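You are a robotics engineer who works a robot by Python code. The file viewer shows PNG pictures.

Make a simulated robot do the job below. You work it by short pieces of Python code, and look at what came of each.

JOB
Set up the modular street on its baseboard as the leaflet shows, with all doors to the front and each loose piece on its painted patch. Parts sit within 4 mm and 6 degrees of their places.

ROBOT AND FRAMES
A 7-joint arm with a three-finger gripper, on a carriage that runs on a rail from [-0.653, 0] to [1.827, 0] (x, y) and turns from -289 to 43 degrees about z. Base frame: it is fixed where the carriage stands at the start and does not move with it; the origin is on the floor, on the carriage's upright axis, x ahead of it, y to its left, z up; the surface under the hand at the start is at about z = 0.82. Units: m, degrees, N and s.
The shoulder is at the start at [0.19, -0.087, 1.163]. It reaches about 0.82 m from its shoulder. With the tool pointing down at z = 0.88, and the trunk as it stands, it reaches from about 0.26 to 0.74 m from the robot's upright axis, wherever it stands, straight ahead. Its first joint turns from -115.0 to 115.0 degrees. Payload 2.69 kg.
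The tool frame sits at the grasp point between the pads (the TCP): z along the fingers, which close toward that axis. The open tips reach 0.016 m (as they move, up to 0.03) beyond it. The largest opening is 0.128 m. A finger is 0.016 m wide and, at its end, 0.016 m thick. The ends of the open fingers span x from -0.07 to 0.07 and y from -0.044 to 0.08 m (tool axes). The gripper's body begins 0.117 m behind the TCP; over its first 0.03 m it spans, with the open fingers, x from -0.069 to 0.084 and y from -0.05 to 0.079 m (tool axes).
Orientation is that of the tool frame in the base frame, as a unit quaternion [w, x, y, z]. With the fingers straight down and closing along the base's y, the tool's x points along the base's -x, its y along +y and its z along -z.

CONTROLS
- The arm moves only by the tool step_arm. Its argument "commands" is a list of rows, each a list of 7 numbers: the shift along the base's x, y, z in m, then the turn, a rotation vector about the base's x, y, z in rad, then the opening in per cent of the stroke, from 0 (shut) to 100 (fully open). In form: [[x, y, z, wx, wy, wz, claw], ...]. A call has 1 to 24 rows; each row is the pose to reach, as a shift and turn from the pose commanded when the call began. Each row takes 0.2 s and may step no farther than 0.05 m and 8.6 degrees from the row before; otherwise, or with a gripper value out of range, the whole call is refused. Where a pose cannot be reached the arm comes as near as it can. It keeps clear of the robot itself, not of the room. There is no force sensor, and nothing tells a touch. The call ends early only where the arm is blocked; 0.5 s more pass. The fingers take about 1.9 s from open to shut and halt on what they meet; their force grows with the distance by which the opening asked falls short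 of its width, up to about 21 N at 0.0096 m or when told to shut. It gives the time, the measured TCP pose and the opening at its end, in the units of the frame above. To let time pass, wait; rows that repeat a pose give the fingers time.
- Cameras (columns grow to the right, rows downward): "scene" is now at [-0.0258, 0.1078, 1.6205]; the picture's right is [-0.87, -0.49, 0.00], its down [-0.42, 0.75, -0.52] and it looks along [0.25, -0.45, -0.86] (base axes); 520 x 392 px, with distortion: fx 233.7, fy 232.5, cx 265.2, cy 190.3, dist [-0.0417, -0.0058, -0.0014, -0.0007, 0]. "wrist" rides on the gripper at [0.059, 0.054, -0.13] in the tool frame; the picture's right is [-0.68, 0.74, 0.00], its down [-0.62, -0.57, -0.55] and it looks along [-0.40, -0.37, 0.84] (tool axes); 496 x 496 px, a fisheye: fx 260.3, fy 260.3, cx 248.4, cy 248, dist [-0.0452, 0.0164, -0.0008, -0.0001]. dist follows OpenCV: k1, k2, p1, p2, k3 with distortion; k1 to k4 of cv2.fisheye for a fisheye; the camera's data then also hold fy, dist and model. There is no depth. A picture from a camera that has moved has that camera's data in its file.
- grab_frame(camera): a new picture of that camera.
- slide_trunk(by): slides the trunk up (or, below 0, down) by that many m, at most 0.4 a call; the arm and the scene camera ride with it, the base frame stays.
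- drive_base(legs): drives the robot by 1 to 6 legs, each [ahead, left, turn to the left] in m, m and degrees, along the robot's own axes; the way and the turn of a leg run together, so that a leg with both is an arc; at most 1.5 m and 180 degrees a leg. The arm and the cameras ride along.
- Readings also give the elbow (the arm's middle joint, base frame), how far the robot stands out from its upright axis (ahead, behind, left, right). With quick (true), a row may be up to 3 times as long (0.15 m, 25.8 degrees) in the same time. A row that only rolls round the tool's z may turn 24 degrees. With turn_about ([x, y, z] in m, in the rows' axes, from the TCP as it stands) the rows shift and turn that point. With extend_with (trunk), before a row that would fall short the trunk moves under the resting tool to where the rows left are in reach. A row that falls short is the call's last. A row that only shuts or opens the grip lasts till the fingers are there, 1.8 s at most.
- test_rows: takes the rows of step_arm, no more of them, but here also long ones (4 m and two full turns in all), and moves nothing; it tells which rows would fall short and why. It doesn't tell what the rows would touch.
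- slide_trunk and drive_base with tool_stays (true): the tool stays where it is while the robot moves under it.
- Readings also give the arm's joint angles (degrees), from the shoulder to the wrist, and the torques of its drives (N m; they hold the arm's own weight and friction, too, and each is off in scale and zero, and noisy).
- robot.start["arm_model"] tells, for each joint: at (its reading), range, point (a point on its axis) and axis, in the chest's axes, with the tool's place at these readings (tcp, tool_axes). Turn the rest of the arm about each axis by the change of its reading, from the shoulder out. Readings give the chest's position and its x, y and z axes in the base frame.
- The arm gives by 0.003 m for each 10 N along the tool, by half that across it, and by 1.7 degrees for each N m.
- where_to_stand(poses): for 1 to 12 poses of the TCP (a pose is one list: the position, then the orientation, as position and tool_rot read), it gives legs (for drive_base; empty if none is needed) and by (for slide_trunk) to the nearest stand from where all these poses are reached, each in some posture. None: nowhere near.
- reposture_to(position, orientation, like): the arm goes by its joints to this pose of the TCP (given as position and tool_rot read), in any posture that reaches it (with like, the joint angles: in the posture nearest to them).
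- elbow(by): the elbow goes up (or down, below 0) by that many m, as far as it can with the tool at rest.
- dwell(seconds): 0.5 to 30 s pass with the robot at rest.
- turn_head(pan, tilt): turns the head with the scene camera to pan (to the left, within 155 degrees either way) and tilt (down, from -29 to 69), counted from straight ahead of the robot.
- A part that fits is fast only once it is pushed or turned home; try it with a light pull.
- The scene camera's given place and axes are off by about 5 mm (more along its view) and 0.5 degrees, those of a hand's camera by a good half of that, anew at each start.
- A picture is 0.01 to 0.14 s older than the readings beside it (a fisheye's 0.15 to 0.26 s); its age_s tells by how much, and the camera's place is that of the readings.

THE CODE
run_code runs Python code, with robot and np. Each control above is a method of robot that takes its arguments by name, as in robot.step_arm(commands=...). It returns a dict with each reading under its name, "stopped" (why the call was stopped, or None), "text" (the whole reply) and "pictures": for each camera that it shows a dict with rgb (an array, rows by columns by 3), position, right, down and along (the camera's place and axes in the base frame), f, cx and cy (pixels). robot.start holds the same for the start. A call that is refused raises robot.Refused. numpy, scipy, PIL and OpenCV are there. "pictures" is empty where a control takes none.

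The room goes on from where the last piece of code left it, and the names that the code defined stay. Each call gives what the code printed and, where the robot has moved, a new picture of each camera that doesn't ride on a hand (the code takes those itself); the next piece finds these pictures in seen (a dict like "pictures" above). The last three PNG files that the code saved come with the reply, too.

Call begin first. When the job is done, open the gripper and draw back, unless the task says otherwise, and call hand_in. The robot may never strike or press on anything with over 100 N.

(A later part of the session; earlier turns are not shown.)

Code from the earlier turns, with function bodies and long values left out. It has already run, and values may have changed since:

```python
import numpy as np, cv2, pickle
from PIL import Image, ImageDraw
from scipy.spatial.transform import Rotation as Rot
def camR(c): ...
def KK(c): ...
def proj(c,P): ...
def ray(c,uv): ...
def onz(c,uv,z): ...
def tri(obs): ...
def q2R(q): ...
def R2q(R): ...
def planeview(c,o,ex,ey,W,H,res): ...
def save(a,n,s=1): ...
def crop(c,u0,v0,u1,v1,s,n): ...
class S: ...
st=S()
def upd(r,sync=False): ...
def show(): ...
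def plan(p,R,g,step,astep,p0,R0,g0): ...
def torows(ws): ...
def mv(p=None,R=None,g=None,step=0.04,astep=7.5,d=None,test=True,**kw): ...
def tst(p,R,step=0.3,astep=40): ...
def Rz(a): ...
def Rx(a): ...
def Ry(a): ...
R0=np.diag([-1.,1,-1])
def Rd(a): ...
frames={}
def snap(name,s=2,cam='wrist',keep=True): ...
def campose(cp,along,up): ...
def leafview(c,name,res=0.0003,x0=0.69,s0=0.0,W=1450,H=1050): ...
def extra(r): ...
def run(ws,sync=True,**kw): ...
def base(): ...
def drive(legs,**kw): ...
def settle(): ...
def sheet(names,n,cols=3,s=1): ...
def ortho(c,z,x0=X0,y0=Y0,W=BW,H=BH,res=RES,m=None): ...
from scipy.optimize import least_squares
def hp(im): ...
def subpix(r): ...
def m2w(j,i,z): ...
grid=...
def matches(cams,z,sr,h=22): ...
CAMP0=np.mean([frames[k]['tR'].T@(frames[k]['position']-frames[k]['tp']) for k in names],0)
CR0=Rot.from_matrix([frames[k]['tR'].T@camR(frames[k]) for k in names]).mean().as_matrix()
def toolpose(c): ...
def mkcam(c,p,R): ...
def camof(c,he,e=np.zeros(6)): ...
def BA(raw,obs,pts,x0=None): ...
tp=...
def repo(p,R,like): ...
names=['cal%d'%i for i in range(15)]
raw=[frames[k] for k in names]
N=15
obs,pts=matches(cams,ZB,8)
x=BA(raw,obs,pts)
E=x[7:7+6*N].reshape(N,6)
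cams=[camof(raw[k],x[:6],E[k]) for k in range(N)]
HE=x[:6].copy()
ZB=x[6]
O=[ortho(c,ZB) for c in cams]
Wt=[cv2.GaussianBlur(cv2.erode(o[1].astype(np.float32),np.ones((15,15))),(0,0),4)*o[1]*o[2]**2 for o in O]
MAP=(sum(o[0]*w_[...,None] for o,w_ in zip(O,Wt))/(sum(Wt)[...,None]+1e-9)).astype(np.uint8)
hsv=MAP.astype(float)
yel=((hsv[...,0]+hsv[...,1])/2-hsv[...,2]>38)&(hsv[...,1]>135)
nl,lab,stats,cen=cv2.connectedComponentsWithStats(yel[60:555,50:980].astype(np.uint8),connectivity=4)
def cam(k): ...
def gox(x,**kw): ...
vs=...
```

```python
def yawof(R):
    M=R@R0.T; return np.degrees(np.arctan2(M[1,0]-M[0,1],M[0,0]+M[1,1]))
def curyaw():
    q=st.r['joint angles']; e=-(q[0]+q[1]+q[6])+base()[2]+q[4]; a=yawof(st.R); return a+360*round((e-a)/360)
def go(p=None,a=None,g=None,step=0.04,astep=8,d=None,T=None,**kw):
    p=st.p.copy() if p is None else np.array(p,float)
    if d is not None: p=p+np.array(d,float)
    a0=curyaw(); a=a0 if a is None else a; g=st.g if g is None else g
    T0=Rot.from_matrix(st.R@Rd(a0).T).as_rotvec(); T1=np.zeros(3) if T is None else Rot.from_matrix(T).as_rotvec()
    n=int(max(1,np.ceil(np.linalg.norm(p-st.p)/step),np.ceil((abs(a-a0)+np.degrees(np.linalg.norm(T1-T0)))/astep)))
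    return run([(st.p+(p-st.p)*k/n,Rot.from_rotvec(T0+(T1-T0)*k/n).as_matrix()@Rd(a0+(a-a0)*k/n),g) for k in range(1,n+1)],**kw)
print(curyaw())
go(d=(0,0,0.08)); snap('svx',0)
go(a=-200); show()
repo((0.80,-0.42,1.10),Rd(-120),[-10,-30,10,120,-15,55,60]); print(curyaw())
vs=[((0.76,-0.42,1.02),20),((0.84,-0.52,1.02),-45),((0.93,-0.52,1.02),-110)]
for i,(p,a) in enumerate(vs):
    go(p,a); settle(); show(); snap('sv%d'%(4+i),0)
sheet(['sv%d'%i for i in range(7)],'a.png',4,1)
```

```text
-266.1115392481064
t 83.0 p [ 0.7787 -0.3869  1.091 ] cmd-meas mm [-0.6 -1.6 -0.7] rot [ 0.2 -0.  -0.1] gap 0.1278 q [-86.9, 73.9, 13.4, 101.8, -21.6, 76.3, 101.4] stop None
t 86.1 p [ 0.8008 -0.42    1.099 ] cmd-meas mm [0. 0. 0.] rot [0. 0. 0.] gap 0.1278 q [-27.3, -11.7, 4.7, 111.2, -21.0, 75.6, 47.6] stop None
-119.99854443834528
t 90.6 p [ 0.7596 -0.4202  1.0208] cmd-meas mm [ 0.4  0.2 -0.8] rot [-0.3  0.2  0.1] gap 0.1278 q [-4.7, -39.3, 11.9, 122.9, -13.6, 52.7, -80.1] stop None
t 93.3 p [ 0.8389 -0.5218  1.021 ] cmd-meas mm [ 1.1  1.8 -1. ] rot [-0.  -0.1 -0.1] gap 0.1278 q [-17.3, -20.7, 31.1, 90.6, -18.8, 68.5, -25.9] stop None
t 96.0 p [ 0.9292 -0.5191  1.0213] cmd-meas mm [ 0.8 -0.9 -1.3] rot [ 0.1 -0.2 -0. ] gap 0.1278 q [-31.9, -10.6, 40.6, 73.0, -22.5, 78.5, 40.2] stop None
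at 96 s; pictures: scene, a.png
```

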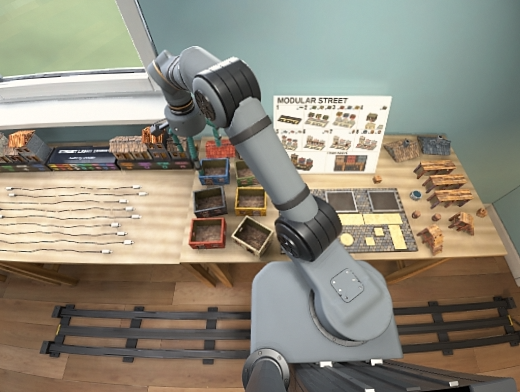

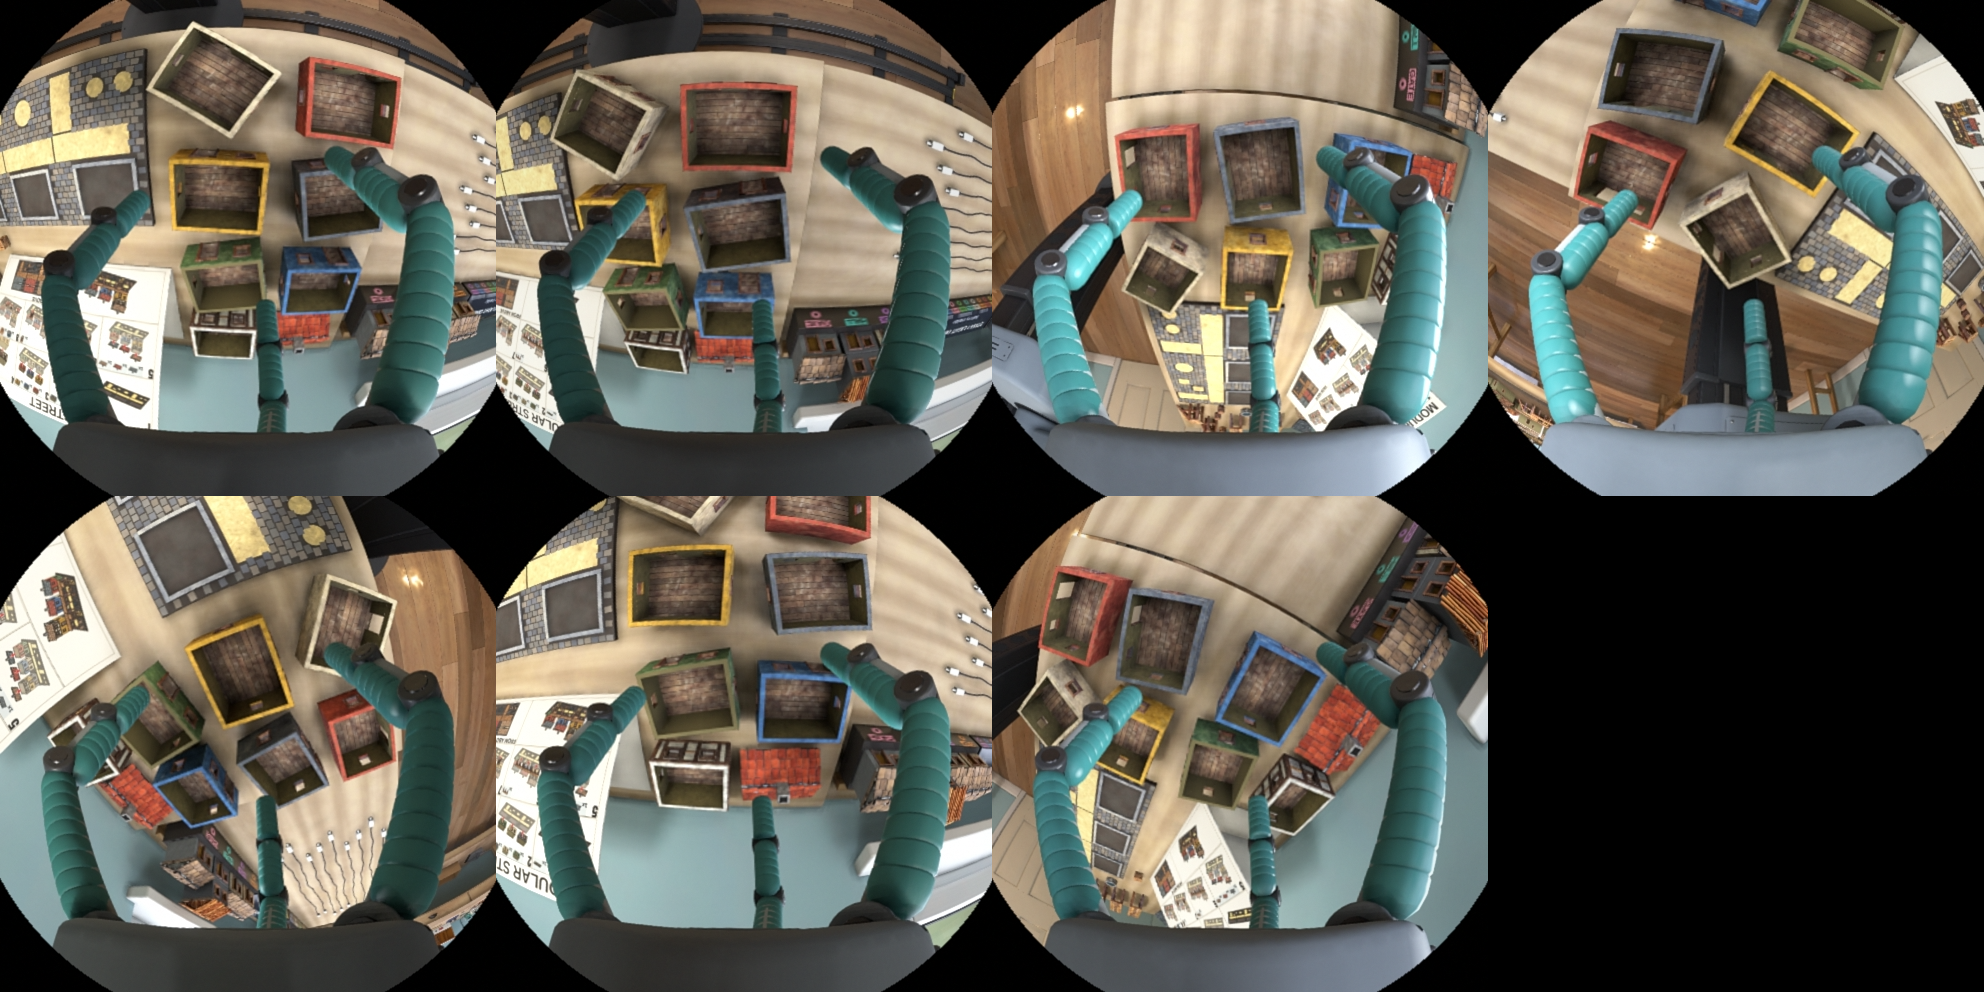

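```python
SV=[cam('sv%d'%i) for i in range(7)]
def sweep(cs,x0,y0,W,H,zs,res=0.0005,sel=None):
    out=[]
    for z in zs:
        O=[ortho(c,z,x0,y0,W,H,res) for c in cs]
        s=0;n=0
        F=[sel(o[0]) if sel else hp(o[0]) for o in O]
        for a in range(len(cs)):
            for b in range(a):
                m=O[a][1]&O[b][1]
                if m.sum()>0.3*W*H:
                    A=F[a][m]-F[a][m].mean();B=F[b][m]-F[b][m].mean(); s+=(A@B)/np.sqrt((A@A)*(B@B));n+=1
        out.append(s/max(n,1))
    return np.array(out)
zs=np.arange(0.815,0.905,0.002)
o=sweep(SV,0.84,-0.50,280,240,zs); print(np.c_[zs,o].round(3).tolist())
```

```text
[[0.815, 0.049], [0.817, 0.054], [0.819, 0.06], [0.821, 0.064], [0.823, 0.067], [0.825, 0.068], [0.827, 0.066], [0.829, 0.058], [0.831, 0.046], [0.833, 0.034], [0.835, 0.025], [0.837, 0.021], [0.839, 0.018], [0.841, 0.016], [0.843, 0.016], [0.845, 0.018], [0.847, 0.02], [0.849, 0.021], [0.851, 0.022], [0.853, 0.021], [0.855, 0.018], [0.857, 0.015], [0.859, 0.014], [0.861, 0.017], [0.863, 0.024], [0.865, 0.036], [0.867, 0.052], [0.869, 0.075], [0.871, 0.115], [0.873, 0.174], [0.875, 0.253], [0.877, 0.355], [0.879, 0.471], [0.881, 0.564], [0.883, 0.568], [0.885, 0.472], [0.887, 0.328], [0.889, 0.193], [0.891, 0.097], [0.893, 0.045], [0.895, 0.022], [0.897, 0.004], [0.899, -0.013], [0.901, -0.022], [0.903, -0.025], [0.905, -0.028]]
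at 96 s; pictures: none, as the robot has not moved
```

```python
def topview(c,z,xc,yc,w_,h_,res=0.0004,m=None,ticks=0.02):
    W=int(w_/res);H=int(h_/res);x0=xc+w_/2;y0=yc-h_/2
    im=ortho(c,z,x0,y0,W,H,res)[0].copy()
    for gx in np.arange(np.ceil((x0-w_)/ticks),np.floor(x0/ticks)+1)*ticks:
        j=int(round((x0-gx)/res)); cv2.line(im,(j,0),(j,8),(255,255,255),1); cv2.putText(im,'%d'%round(gx*1000),(j-14,22),0,0.38,(0,255,255),1)
        for gy in np.arange(np.ceil(y0/ticks),np.floor((y0+h_)/ticks)+1)*ticks:
            i=int(round((gy-y0)/res)); cv2.circle(im,(j,i),1,(0,255,255),-1)
    for gy in np.arange(np.ceil(y0/ticks),np.floor((y0+h_)/ticks)+1)*ticks:
        i=int(round((gy-y0)/res)); cv2.line(im,(0,i),(8,i),(255,255,255),1); cv2.putText(im,'%d'%round(gy*1000),(10,i+4),0,0.38,(0,255,255),1)
    return im
save(np.hstack([topview(SV[0],0.882,0.845,-0.47,0.32,0.56,0.0005),topview(SV[5],0.882,0.845,-0.54,0.32,0.56,0.0005)]),'a.png',1.2)
```

```text
at 96 s; pictures: a.png
```

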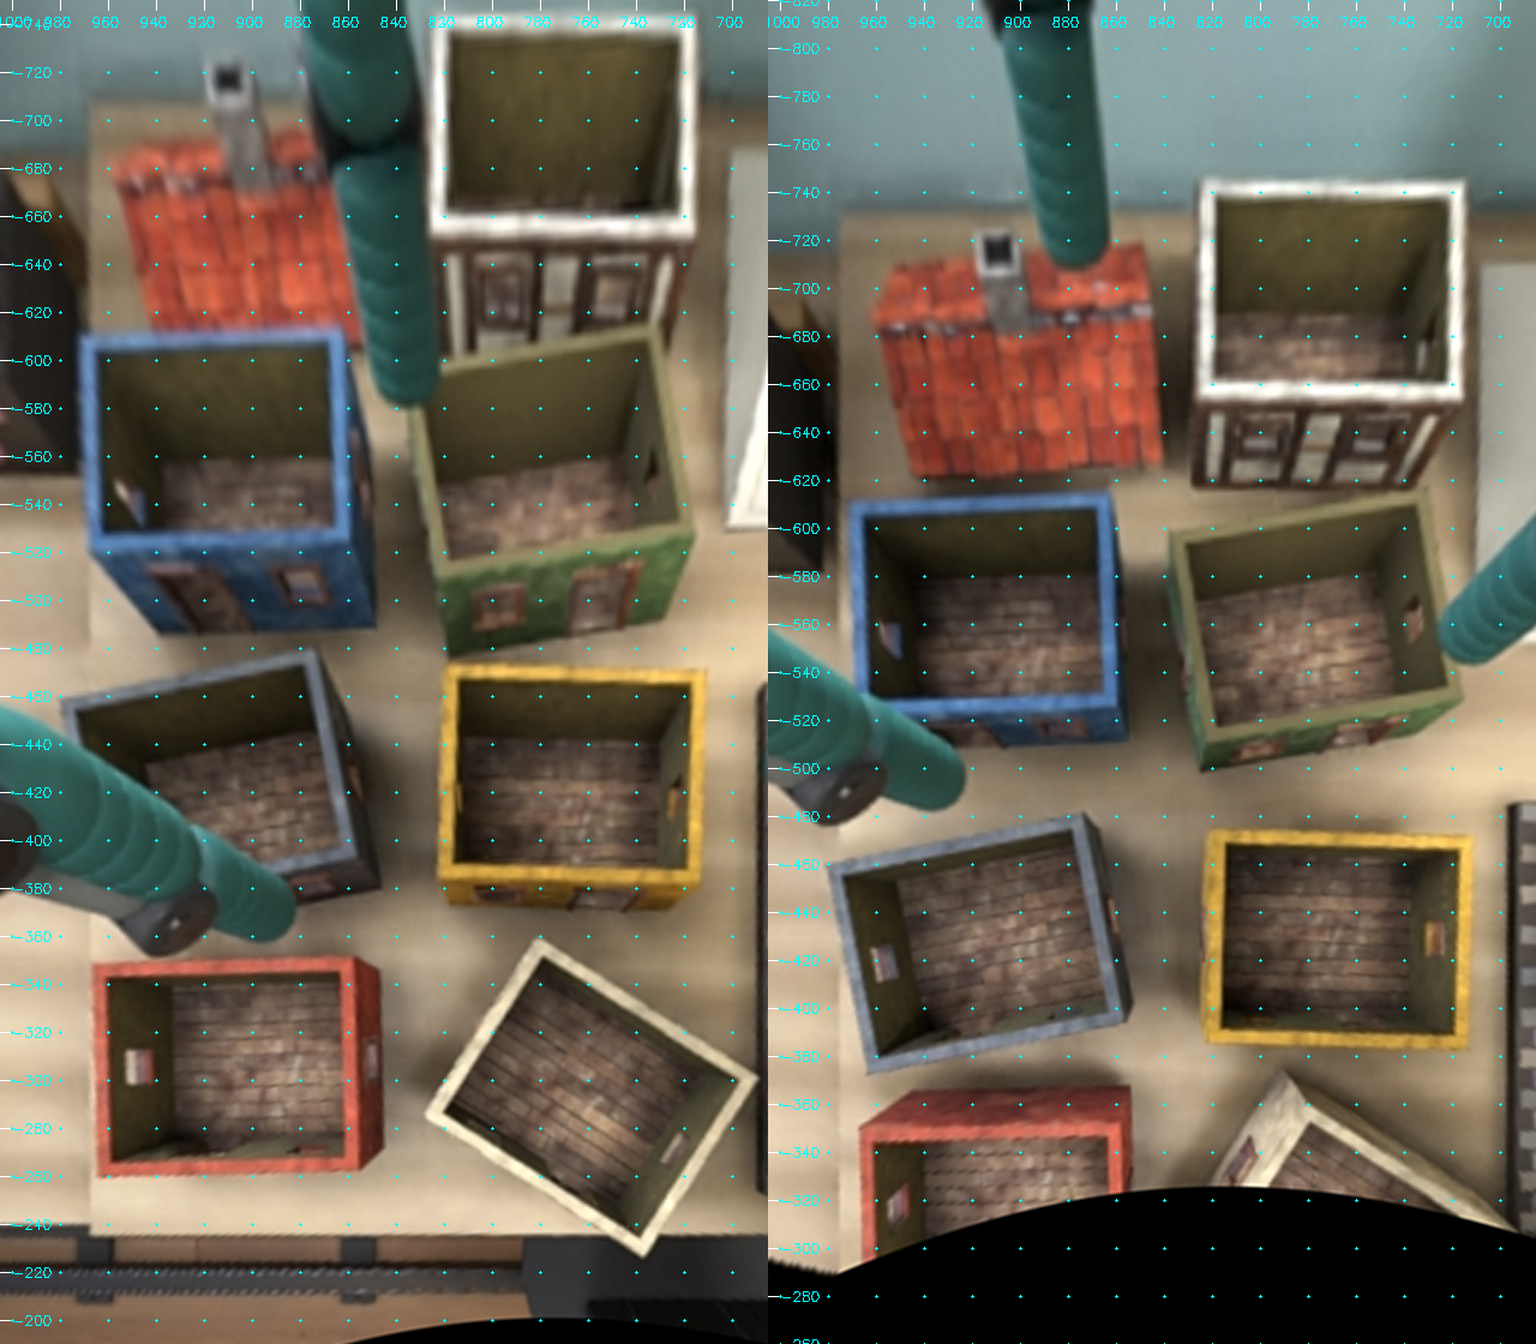

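```python
def grip(g,n=1):
    r=run([(st.p.copy(),st.R.copy(),g)]*n); return r['finger_gap']
go((0.90,-0.42,1.03),-45)
for g in (75,50,35,20,10,0):
    grip(g,2); settle(); print(g,st.r['finger_gap'],st.mp); snap('g%d'%g,0)
sheet(['g%d'%g for g in (75,50,35,20,10,0)],'a.png',3,1.3)
r=robot.grab_frame(camera='scene'); c=r['pictures']['scene']; uv=proj(c,st.mp)[0].astype(int); crop(c,uv[0]-50,uv[1]-60,uv[0]+50,uv[1]+30,8,'b.png')
```

```text
75 0.0958 [ 0.8995 -0.42    1.0299]
50 0.0642 [ 0.8995 -0.42    1.0299]
35 0.0449 [ 0.8995 -0.42    1.0299]
20 0.026 [ 0.8995 -0.42    1.0299]
10 0.0126 [ 0.8995 -0.42    1.0299]
0 0.0024 [ 0.8995 -0.42    1.0299]
at 107 s; pictures: scene, a.png, b.png
```

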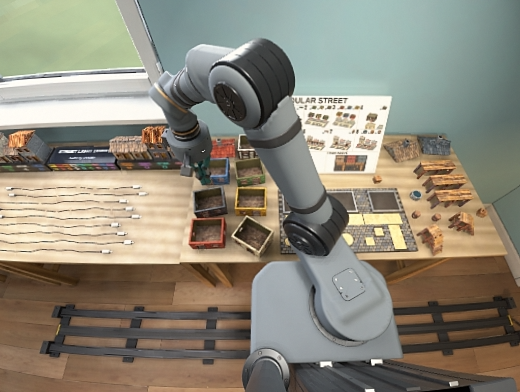

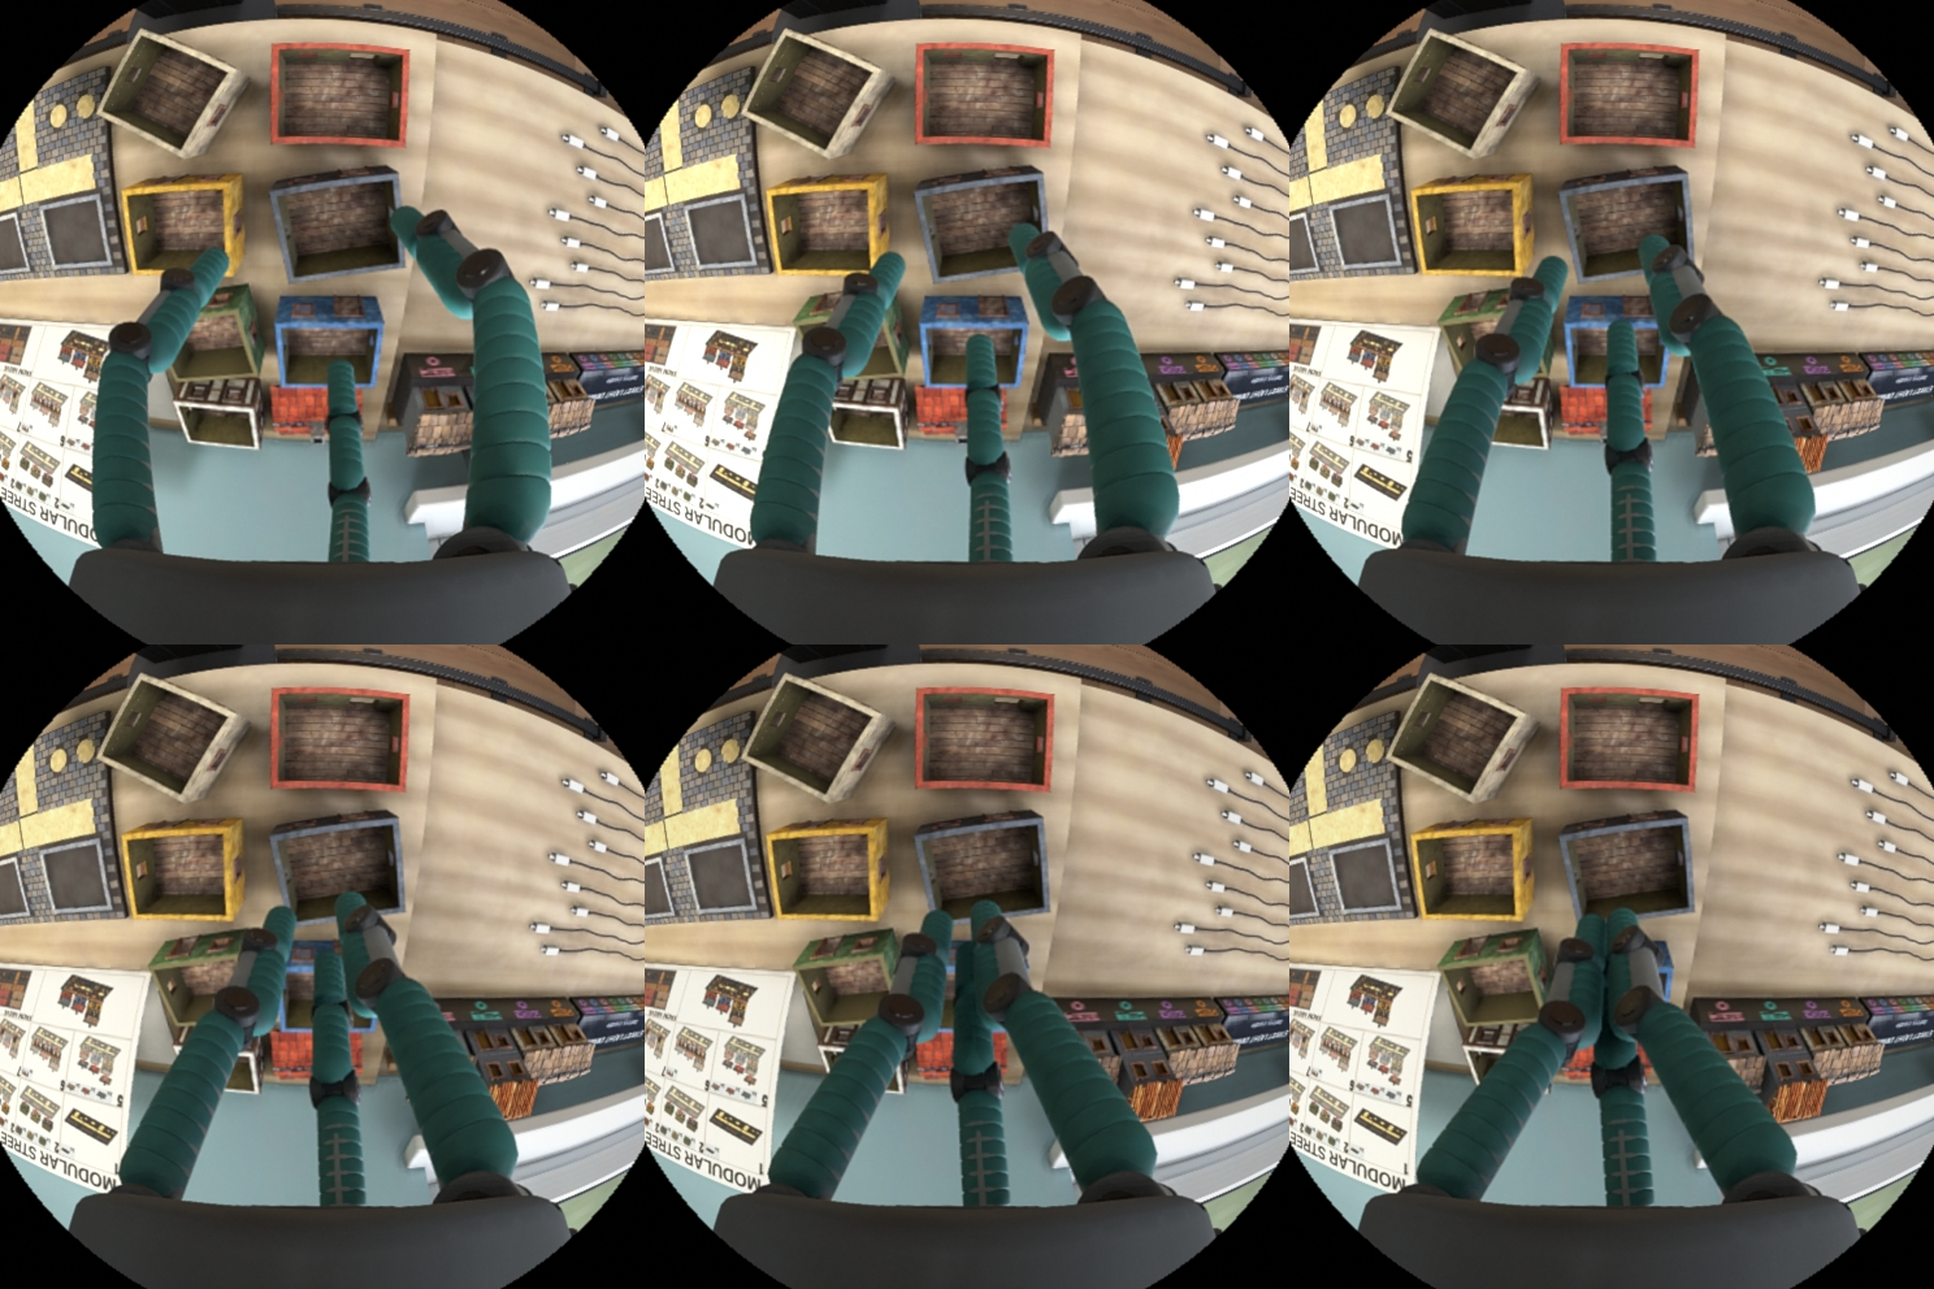

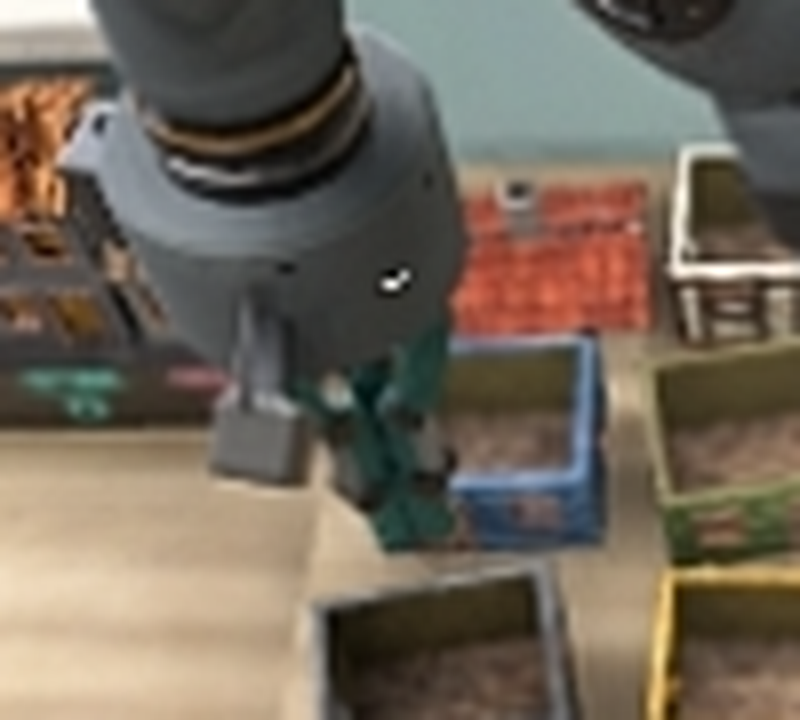

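```python
def toolcam(c): return mkcam(c,CAMP0+HE[:3],Rot.from_rotvec(HE[3:6]).as_matrix()@CR0)
def zoom(c,u0,v0,u1,v1,s):
    return np.array(Image.fromarray(np.ascontiguousarray(c['rgb'][v0:v1,u0:u1])).resize(((u1-u0)*s,(v1-v0)*s),Image.BICUBIC))
def dline(im,c,P,u0,v0,s,col,closed=False):
    P=np.array(P,float)
    if closed: P=np.vstack([P,P[:1]])
    Q=np.vstack([np.linspace(P[i],P[i+1],12) for i in range(len(P)-1)])
    uv=(proj(c,Q)-[u0,v0]+0.5)*s-0.5
    cv2.polylines(im,[np.round(uv*16).astype(np.int32)],False,col,1,cv2.LINE_AA,4)
def dsphere(im,c,p,r,u0,v0,s,col):
    v=p-c['position'];v=v/np.linalg.norm(v);a=np.cross(v,[0.3,0.5,0.1]);a/=np.linalg.norm(a);b=np.cross(v,a)
    t=np.linspace(0,2*np.pi,24); dline(im,c,p+r*(np.outer(np.cos(t),a)+np.outer(np.sin(t),b)),u0,v0,s,col)
ims=[]
for k,zt in [('sv1',0.016),('g50',0.028),('g35',0.03),('g10',0.029)]:
    c=toolcam(frames[k]); gap=c['gap']; u0,v0,s=(100,130,3) if k=='sv1' else (165,155,5)
    im=zoom(c,u0,v0,u0+900//s,v0+750//s,s)
    for an in (90,210,330):
        e=np.array([np.cos(np.radians(an)),np.sin(np.radians(an)),0])*(gap/2+0.008)
        for z in (zt-0.008,zt-0.028,zt-0.048): dsphere(im,c,e+[0,0,z],0.008,u0,v0,s,(255,255,0))
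    ims.append(im)
save(np.vstack([np.hstack(ims[:2]),np.hstack(ims[2:])]),'a.png')
```

```text
at 107 s; pictures: a.png
```

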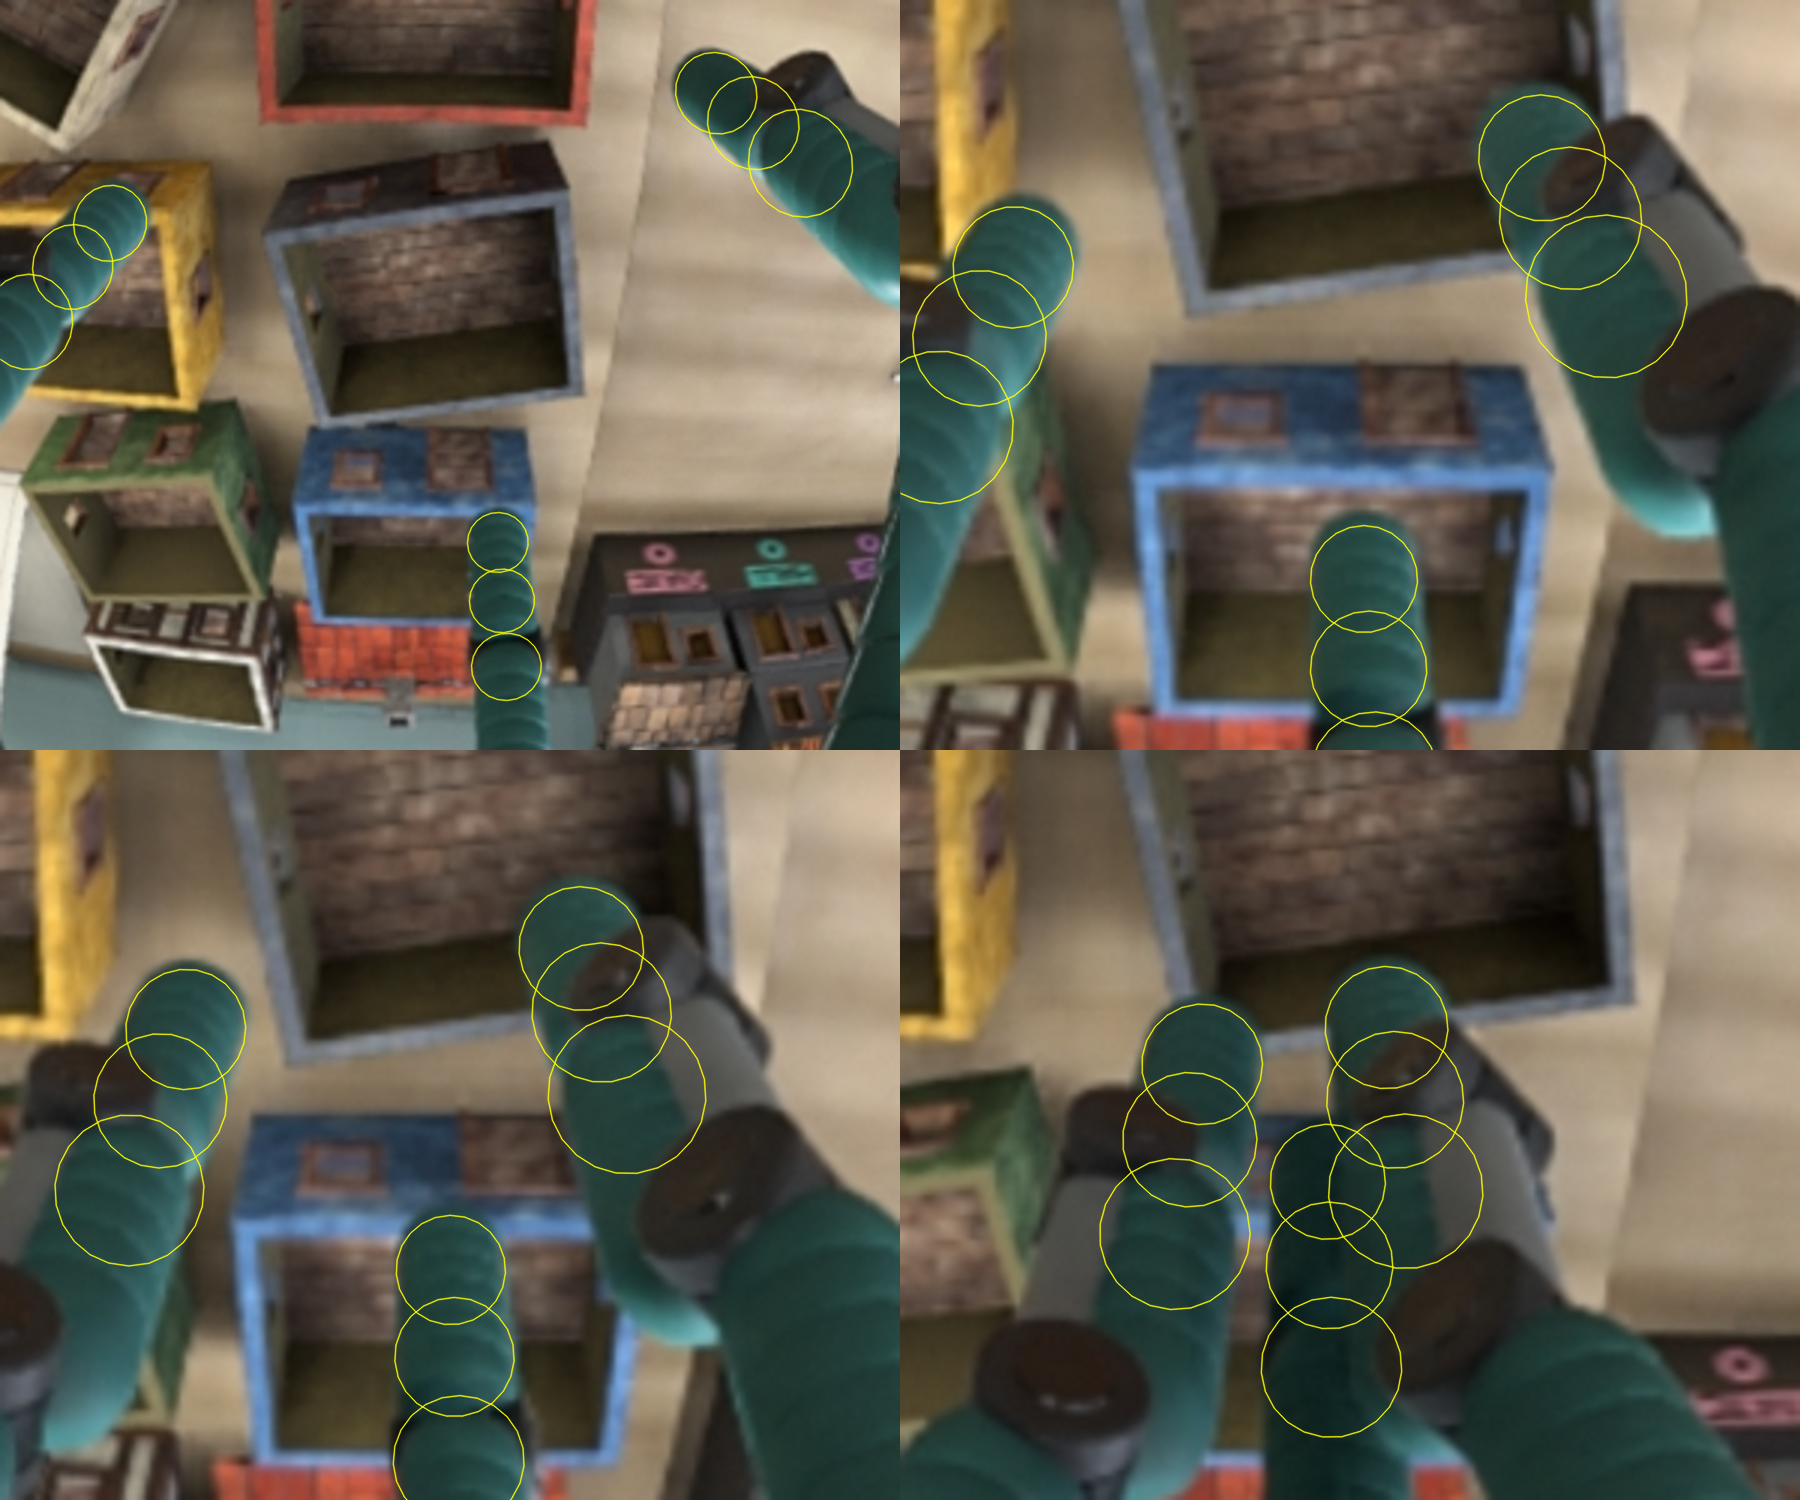

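```python
from scipy.ndimage import map_coordinates
def fingermask(c,pad=0.003):
    tc=toolcam(c); gap=c['gap']; m=np.zeros((496,496),np.uint8); cv2.circle(m,(248,248),270,255,-1); m[420:]=0
    zt=0.031 if gap<0.075 else 0.031-0.015*((gap-0.075)/0.053)**1.3
    for an in (90,210,330):
        e=np.array([np.cos(np.radians(an)),np.sin(np.radians(an)),0]); r=gap/2+0.008; ez=np.array([0,0,1.])
        sp=[(e*r+ez*z,0.008) for z in np.arange(zt-0.008,zt-0.04,-0.003)]+[(e*(r+0.004)+ez*z,0.0125) for z in np.arange(zt-0.04,zt-0.085,-0.003)]
        a=e*(r+0.006)+ez*(zt-0.08); b=e*0.042+ez*(-0.12)
        sp+=[(a+(b-a)*t,0.0125) for t in np.linspace(0,1,25)]
        for p,rad in sp:
            v=p-tc['position'];v/=np.linalg.norm(v);a1=np.cross(v,[0.3,0.5,0.1]);a1/=np.linalg.norm(a1);b1=np.cross(v,a1);t=np.linspace(0,2*np.pi,16)
            cv2.fillPoly(m,[proj(tc,p+(rad+pad*0.5)*(np.outer(np.cos(t),a1)+np.outer(np.sin(t),b1))).astype(np.int32)],0)
    return m
def getmask(c):
    if 'mask' not in c: c['mask']=fingermask(c) if c['model']=='fisheye' else np.full(c['rgb'].shape[:2],255,np.uint8)
    return c['mask']
def edgeobs(c,segs,sr,chunk=0.02,thr=3.0):
    if 'f32' not in c: c['f32']=np.sqrt(c['rgb'].astype(np.float32)+5)*16
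    im=c['f32']; M=getmask(c); out=[]; Hh,Ww=M.shape
    for si,(A,B) in enumerate(segs):
        L=np.linalg.norm(B-A); nch=max(1,int(round(L/chunk))); mg=min(0.004/L,0.2)
        for k in range(nch):
            t=mg+(1-2*mg)*(k+np.linspace(0.03,0.97,9))/nch; P=A+np.outer(t,B-A); uv=proj(c,P)
            if (uv<sr+3).any() or (uv[:,0]>Ww-sr-4).any() or (uv[:,1]>Hh-sr-4).any(): continue
            tg=uv[-1]-uv[0]
            if np.linalg.norm(tg)<3: continue
            tg/=np.linalg.norm(tg); nr=np.array([-tg[1],tg[0]])
            s=np.arange(-sr-1,sr+1.01,0.25); G=uv[:,None,:]+s[None,:,None]*nr
            if (M[G[...,1].round().astype(int),G[...,0].round().astype(int)]==0).any(): continue
            pr=cv2.remap(im,G[...,0].astype(np.float32),G[...,1].astype(np.float32),cv2.INTER_CUBIC).mean(0)
            g=np.linalg.norm(pr[4:]-pr[:-4],axis=1); ss=s[2:-2]
            pk=[i for i in range(1,len(g)-1) if g[i]>=g[i-1] and g[i]>g[i+1] and g[i]>thr and abs(ss[i])<=sr]
            if not pk: continue
            i=max(pk,key=lambda i:np.sqrt(g[i])*np.exp(-0.5*(ss[i]/(0.8*sr))**2))
            o=ss[i]+0.25*0.5*(g[i-1]-g[i+1])/(g[i-1]-2*g[i]+g[i+1])
            out.append((si,t[4],uv[4]+o*nr,nr))
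    return out
def efit(cs,model,x0,srs=(3,2.5,2,1.5,1.5),prior=None,chunk=0.02,verbose=True,thr=3.0):
    x=np.array(x0,float)
    for sr in srs:
        ob=[edgeobs(c,model(x,c),sr,chunk,thr) for c in cs]
        def f(y):
            r=[]
            for c,o in zip(cs,ob):
                if not o: continue
                sg=model(y,c); P=np.array([sg[a[0]][0]+a[1]*(sg[a[0]][1]-sg[a[0]][0]) for a in o])
                r.append(((proj(c,P)-np.array([a[2] for a in o]))*np.array([a[3] for a in o])).sum(1))
            r=np.concatenate(r)
            return r if prior is None else np.r_[r,0.3*(y-np.array(x0))/np.array(prior)]
        s=least_squares(f,x,loss='cauchy',f_scale=0.4,x_scale='jac'); x=s.x
    n=sum(len(o) for o in ob); r=f(x)[:n]
    efit.last=(n,float(np.median(abs(r))),float((abs(r)<0.6).mean()))
    if verbose: print('   n',[len(o) for o in ob],'med %.2f inl %.2f'%efit.last[1:])
    return x
def rect(L,W,z=0): return np.array([[L/2,W/2,z],[-L/2,W/2,z],[-L/2,-W/2,z],[L/2,-W/2,z]])
def loop(P): return [(P[i],P[(i+1)%len(P)]) for i in range(len(P))]
def pose(x):   # x,y,z,yaw[,rx,ry]
    R=Rz(x[3])
    if len(x)>=6: R=Rot.from_rotvec(np.radians([x[4],x[5],0])).as_matrix()@R
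    return np.array(x[:3]),R
SL,SW,ST=0.110,0.089,0.006
def ringdim(x,c=None):
    p,R=pose(x[:4]); return loop(rect(x[4],x[5])@R.T+p)+loop(rect(x[4]-2*x[6],x[5]-2*x[6])@R.T+p)
def ring(x,c=None):
    p,R=pose(x); return loop(rect(SL,SW)@R.T+p)+loop(rect(SL-2*ST,SW-2*ST)@R.T+p)
init=dict(grey=(0.9175,-0.427,11),yellow=(0.7672,-0.4285,-1),red=(0.910,-0.3055,2),cream=(0.7587,-0.293,-34),blue=(0.915,-0.568,2),green=(0.777,-0.5638,10),timber=(0.7705,-0.6985,0))
OBJ={}
for k,(a,b,yw) in init.items():
    cs=[c for c in SV if np.hypot(*(c['position'][:2]-[a,b]))<0.33]
    x=efit(cs,ringdim,[a,b,0.882,yw,SL,SW,ST]); print(k,x); OBJ[k]=x[:4]
for a in (0.598,0.432,0.266):
    print(efit(cams,ringdim,[a,-0.435,0.836,0,SL,SW,ST]))
```

```text
n [18, 36, 36, 34, 32, 36, 34] med 0.24 inl 0.82
grey [ 0.9186 -0.4265  0.8824 11.2183  0.1094  0.0895  0.006 ]
   n [36, 15, 30, 25, 36, 35, 18] med 0.31 inl 0.89
yellow [ 0.7668 -0.4282  0.882  -1.7021  0.109   0.0888  0.0058]
   n [33, 36, 30, 24, 16, 12, 36] med 0.31 inl 0.80
red [ 0.9112 -0.306   0.882   1.3069  0.1097  0.09    0.006 ]
   n [36, 36, 36, 35, 23, 7, 22] med 0.21 inl 0.85
cream [  0.7592  -0.2933   0.8828 -32.6563   0.1088   0.0888   0.0059]
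   n [40, 22, 10, 1, 40, 34, 39] med 0.18 inl 0.95
blue [ 0.9155 -0.5677  0.8823  1.9107  0.11    0.09    0.0063]
   n [32, 36, 21, 17, 21, 31, 36] med 0.26 inl 0.82
green [ 0.7767 -0.5631  0.8824  9.6986  0.1096  0.0899  0.0061]
   n [0, 6, 40, 27] med 0.18 inl 0.97
timber [ 0.7705 -0.6988  0.8822 -0.51    0.1107  0.0909  0.007 ]
   n [39, 29, 40, 40, 35, 22, 17, 0, 17, 40, 33, 28, 20, 31, 25] med 0.11 inl 1.00
[ 0.5973 -0.4338  0.8379  0.0136  0.1101  0.0903  0.0064]
   n [31, 40, 18, 31, 40, 40, 7, 25, 30, 17, 40, 40, 32, 36, 40] med 0.11 inl 0.99
[ 0.4325 -0.4339  0.8378 -0.006   0.1104  0.0904  0.0066]
   n [40, 40, 34, 11, 24, 40, 40, 38, 30, 10, 40, 40, 40, 9, 40] med 0.13 inl 0.99
[ 0.2679 -0.4338  0.8381 -0.015   0.1103  0.0904  0.0066]
at 107 s; pictures: none, as the robot has not moved
```

```python
SW=0.090
PLOT=[np.array([0.5973,-0.4338,0.838,0]),np.array([0.4325,-0.4338,0.838,0]),np.array([0.2679,-0.4338,0.838,0])]
def wallview(c,x,side,h=0.075,res=0.0003):
    p,R=pose(x); Q=rect(SL,SW)@R.T+p; A,B=Q[side],Q[(side+1)%4]; e=(B-A)/np.linalg.norm(B-A)
    im=planeview(c,A-0.01*e+[0,0,0.005],e,(0,0,-1),int(0.13/res),int(h/res),res).copy()
    for d in range(0,70,5):
        i=int((0.005+d/1000)/res); cv2.line(im,(0,i),(22,i),(0,255,255),1); cv2.line(im,(200,i),(206,i),(0,255,255),1); cv2.putText(im,str(d),(23,i+3),0,0.33,(0,255,255))
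    return im
save(np.vstack([np.hstack([wallview(SV[0],OBJ['blue'],0),wallview(SV[0],OBJ['green'],0),wallview(SV[5],OBJ['timber'],0)]),np.hstack([wallview(cam('cal9'),OBJ['yellow'],1),wallview(SV[5],OBJ['red'],2),wallview(cam('cal3'),OBJ['yellow'],1)]),np.hstack([wallview(SV[5],OBJ['cream'],2),wallview(SV[1],OBJ['grey'],0),wallview(SV[1],OBJ['yellow'],0)])]),'a.png',1.4)
zs=np.arange(0.810,0.836,0.001)
def hp2(im):
    g=np.log(im.astype(np.float32).mean(2)+10); return cv2.GaussianBlur(g,(0,0),1.5)-cv2.GaussianBlur(g,(0,0),6)
print(np.c_[zs,sweep([cams[i] for i in (0,1,3,4,5,8,9,11,12,13)],0.62,-0.60,500,120,zs,sel=hp2)].round(3).tolist())
```

```text
[[0.81, 0.112], [0.811, 0.114], [0.812, 0.112], [0.813, 0.113], [0.814, 0.121], [0.815, 0.137], [0.816, 0.158], [0.817, 0.179], [0.818, 0.203], [0.819, 0.227], [0.82, 0.263], [0.821, 0.301], [0.822, 0.337], [0.823, 0.366], [0.824, 0.39], [0.825, 0.418], [0.826, 0.43], [0.827, 0.437], [0.828, 0.44], [0.829, 0.44], [0.83, 0.438], [0.831, 0.436], [0.832, 0.434], [0.833, 0.432], [0.834, 0.429], [0.835, 0.425]]
at 107 s; pictures: a.png
```

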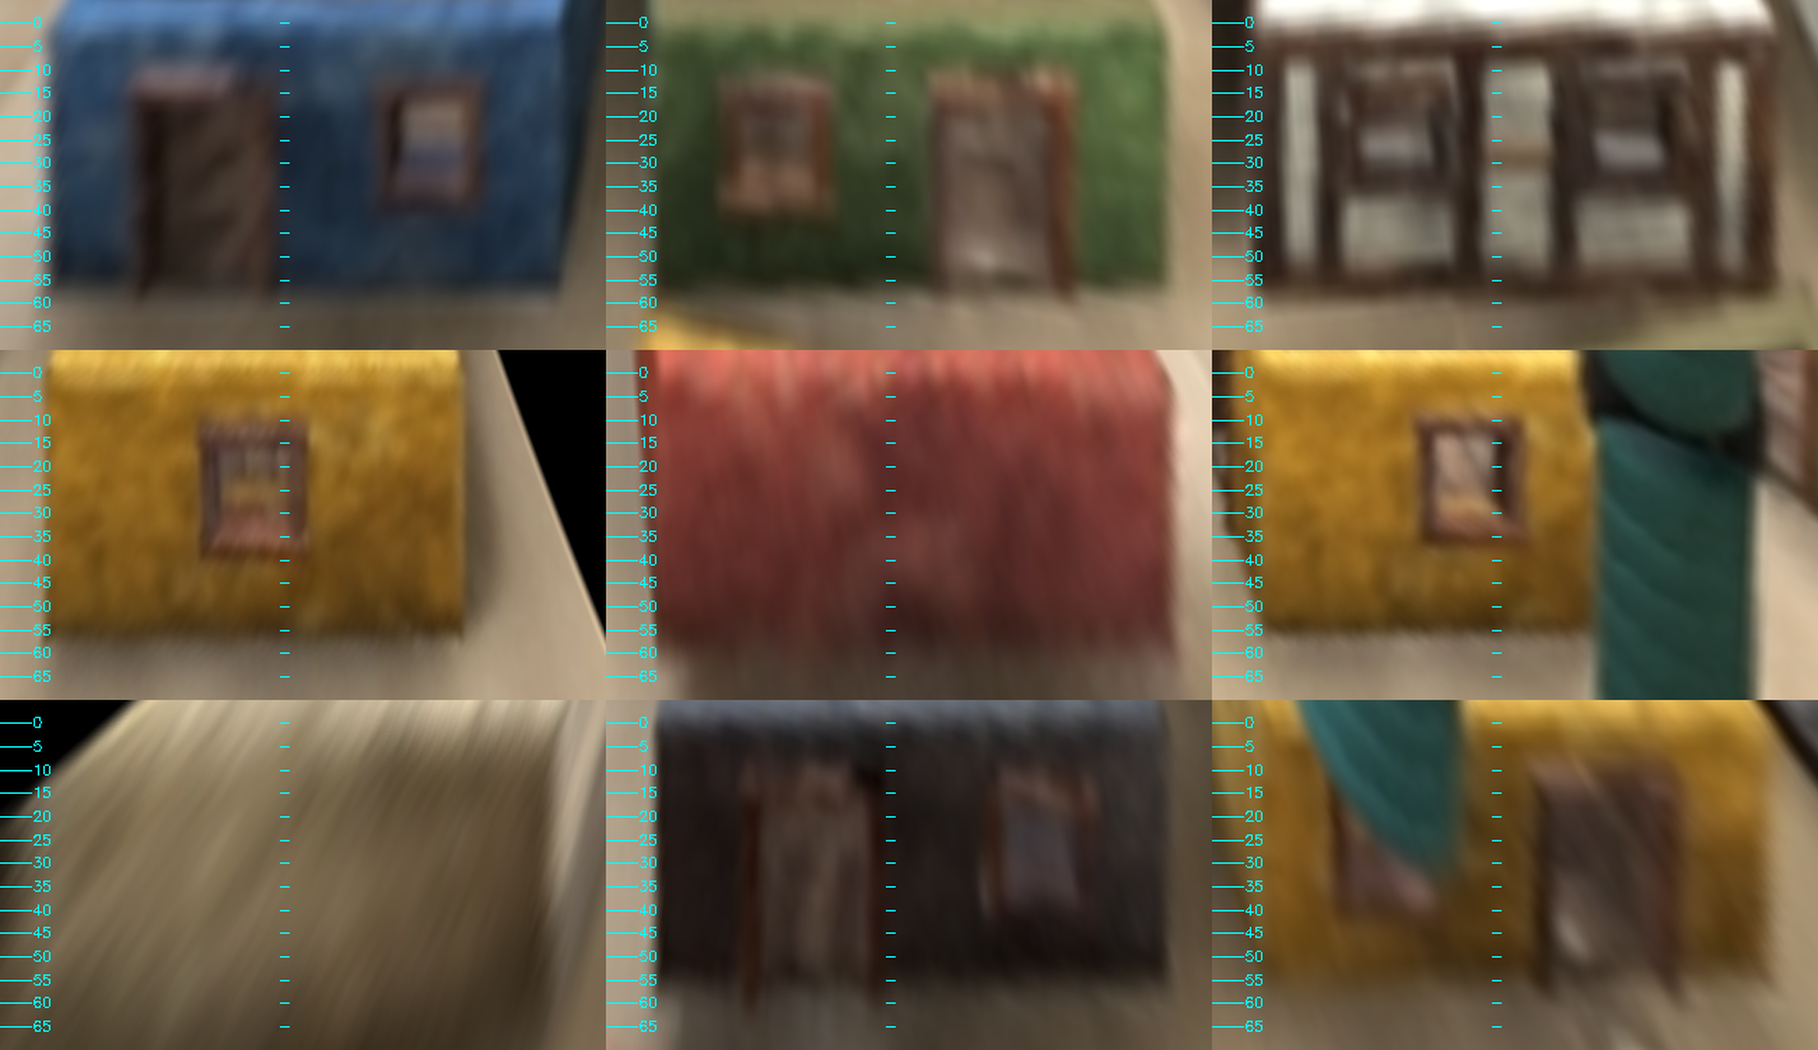

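```python
MAPH=hp(MAP)
def loc(c,sr=8,h=20,verbose=True):
    """camera pose refined against the board map"""
    M=getmask(c); c0=c
    for it,s_ in enumerate((sr,3)):
        im,mm,wt=ortho(c,ZB,m=M); H=hp(im); P=[];U=[]
        for (j,i) in grid:
            if not mm[i-h-3:i+h+4,j-h-3:j+h+4].all() or wt[i,j]<2.0: continue
            s=subpix(cv2.matchTemplate(H[i-h-s_:i+h+s_+1,j-h-s_:j+h+s_+1],MAPH[i-h:i+h+1,j-h:j+h+1],cv2.TM_CCOEFF_NORMED))
            if s and s[2]>0.8 and MAPOK[(j,i)]: P.append(m2w(j,i,ZB)); U.append(proj(c,m2w(j+s[0]-s_,i+s[1]-s_,ZB))[0])
        if len(P)<5:
            if verbose: print('   loc: only',len(P))
            return c0
        P=np.array(P);U=np.array(U)
        mk=lambda e: mkcam(c0,c0['position']+e[:3],Rot.from_rotvec(e[3:]).as_matrix()@camR(c0))
        f=lambda e: np.r_[(proj(mk(e),P)-U).ravel()/0.2,e/np.array([.0006]*3+[.0015]*3)]
        e=least_squares(f,np.zeros(6),loss='cauchy',x_scale=0.001).x; c=mk(e)
    if verbose: print('   loc n',len(P),'med %.2f'%np.median(abs(f(e)[:-6]*0.2)),'d mm',(e[:3]*1e3).round(1),'deg',np.degrees(e[3:]).round(2))
    return c
MAPOK={(j,i):np.linalg.eigvalsh(np.cov(np.array([g.ravel() for g in np.gradient(MAPH[i-20:i+21,j-20:j+21])])))[0]>0.00006 for j,i in grid}
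def look(name,L=False):
    settle(); c=camof(snap(name,0),HE); getmask(c)
    if L: c=loc(c)
    frames[name+'_']=c
    return c
def toolof(c):
    R=camR(c)@(Rot.from_rotvec(HE[3:6]).as_matrix()@CR0).T; return c['position']-R@(CAMP0+HE[:3]),R
def goto(p,a,g=None,tol=0.0009,**kw):
    go(p,a,g,**kw)
    for it in range(2):
        c=look('tmp'); tp,tR=toolof(c); e=np.array(p)-tp
        if np.abs(e).max()<tol: break
        st.p=tp.copy(); go(p,a,T=kw.get('T'))
    return c
def overlay(c,segs,name=None,s=2,box=(0,0,496,496),col=(255,0,255)):
    im=zoom(c,*box,s)
    for A,B in segs: dline(im,c,[A,B],box[0],box[1],s,col)
    if name: save(im,name)
    return im
def wallgrasp(x,side=2,inside=True):
    p,R=pose(x[:4]); off=0.00367
    if side==2: return p+R@[0,-0.042-off,-0.002],x[3]
    if side==0: return p+R@[0,0.042-off,-0.002],x[3]
gp,ga=wallgrasp(OBJ['grey'])
go(gp+[0,0,0.10],ga,24); c=goto(gp+[0,0,0.045],ga); show()
x=efit([c],ring,OBJ['grey']); print(x,OBJ['grey'])
overlay(c,ring(x),'a.png')
```

```text
t 111.6 p [ 0.9277 -0.4713  0.9247] cmd-meas mm [-0.2 -0.   0.7] rot [-0.1 -0.   0.2] gap 0.03 q [-20.1, -30.7, 45.1, 89.7, -13.8, 52.8, -64.3] stop None
   n [28] med 0.14 inl 0.96
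[ 0.9191 -0.4264  0.8819 11.5636] [ 0.9186 -0.4265  0.8824 11.2183]
at 112 s; pictures: scene, a.png
```

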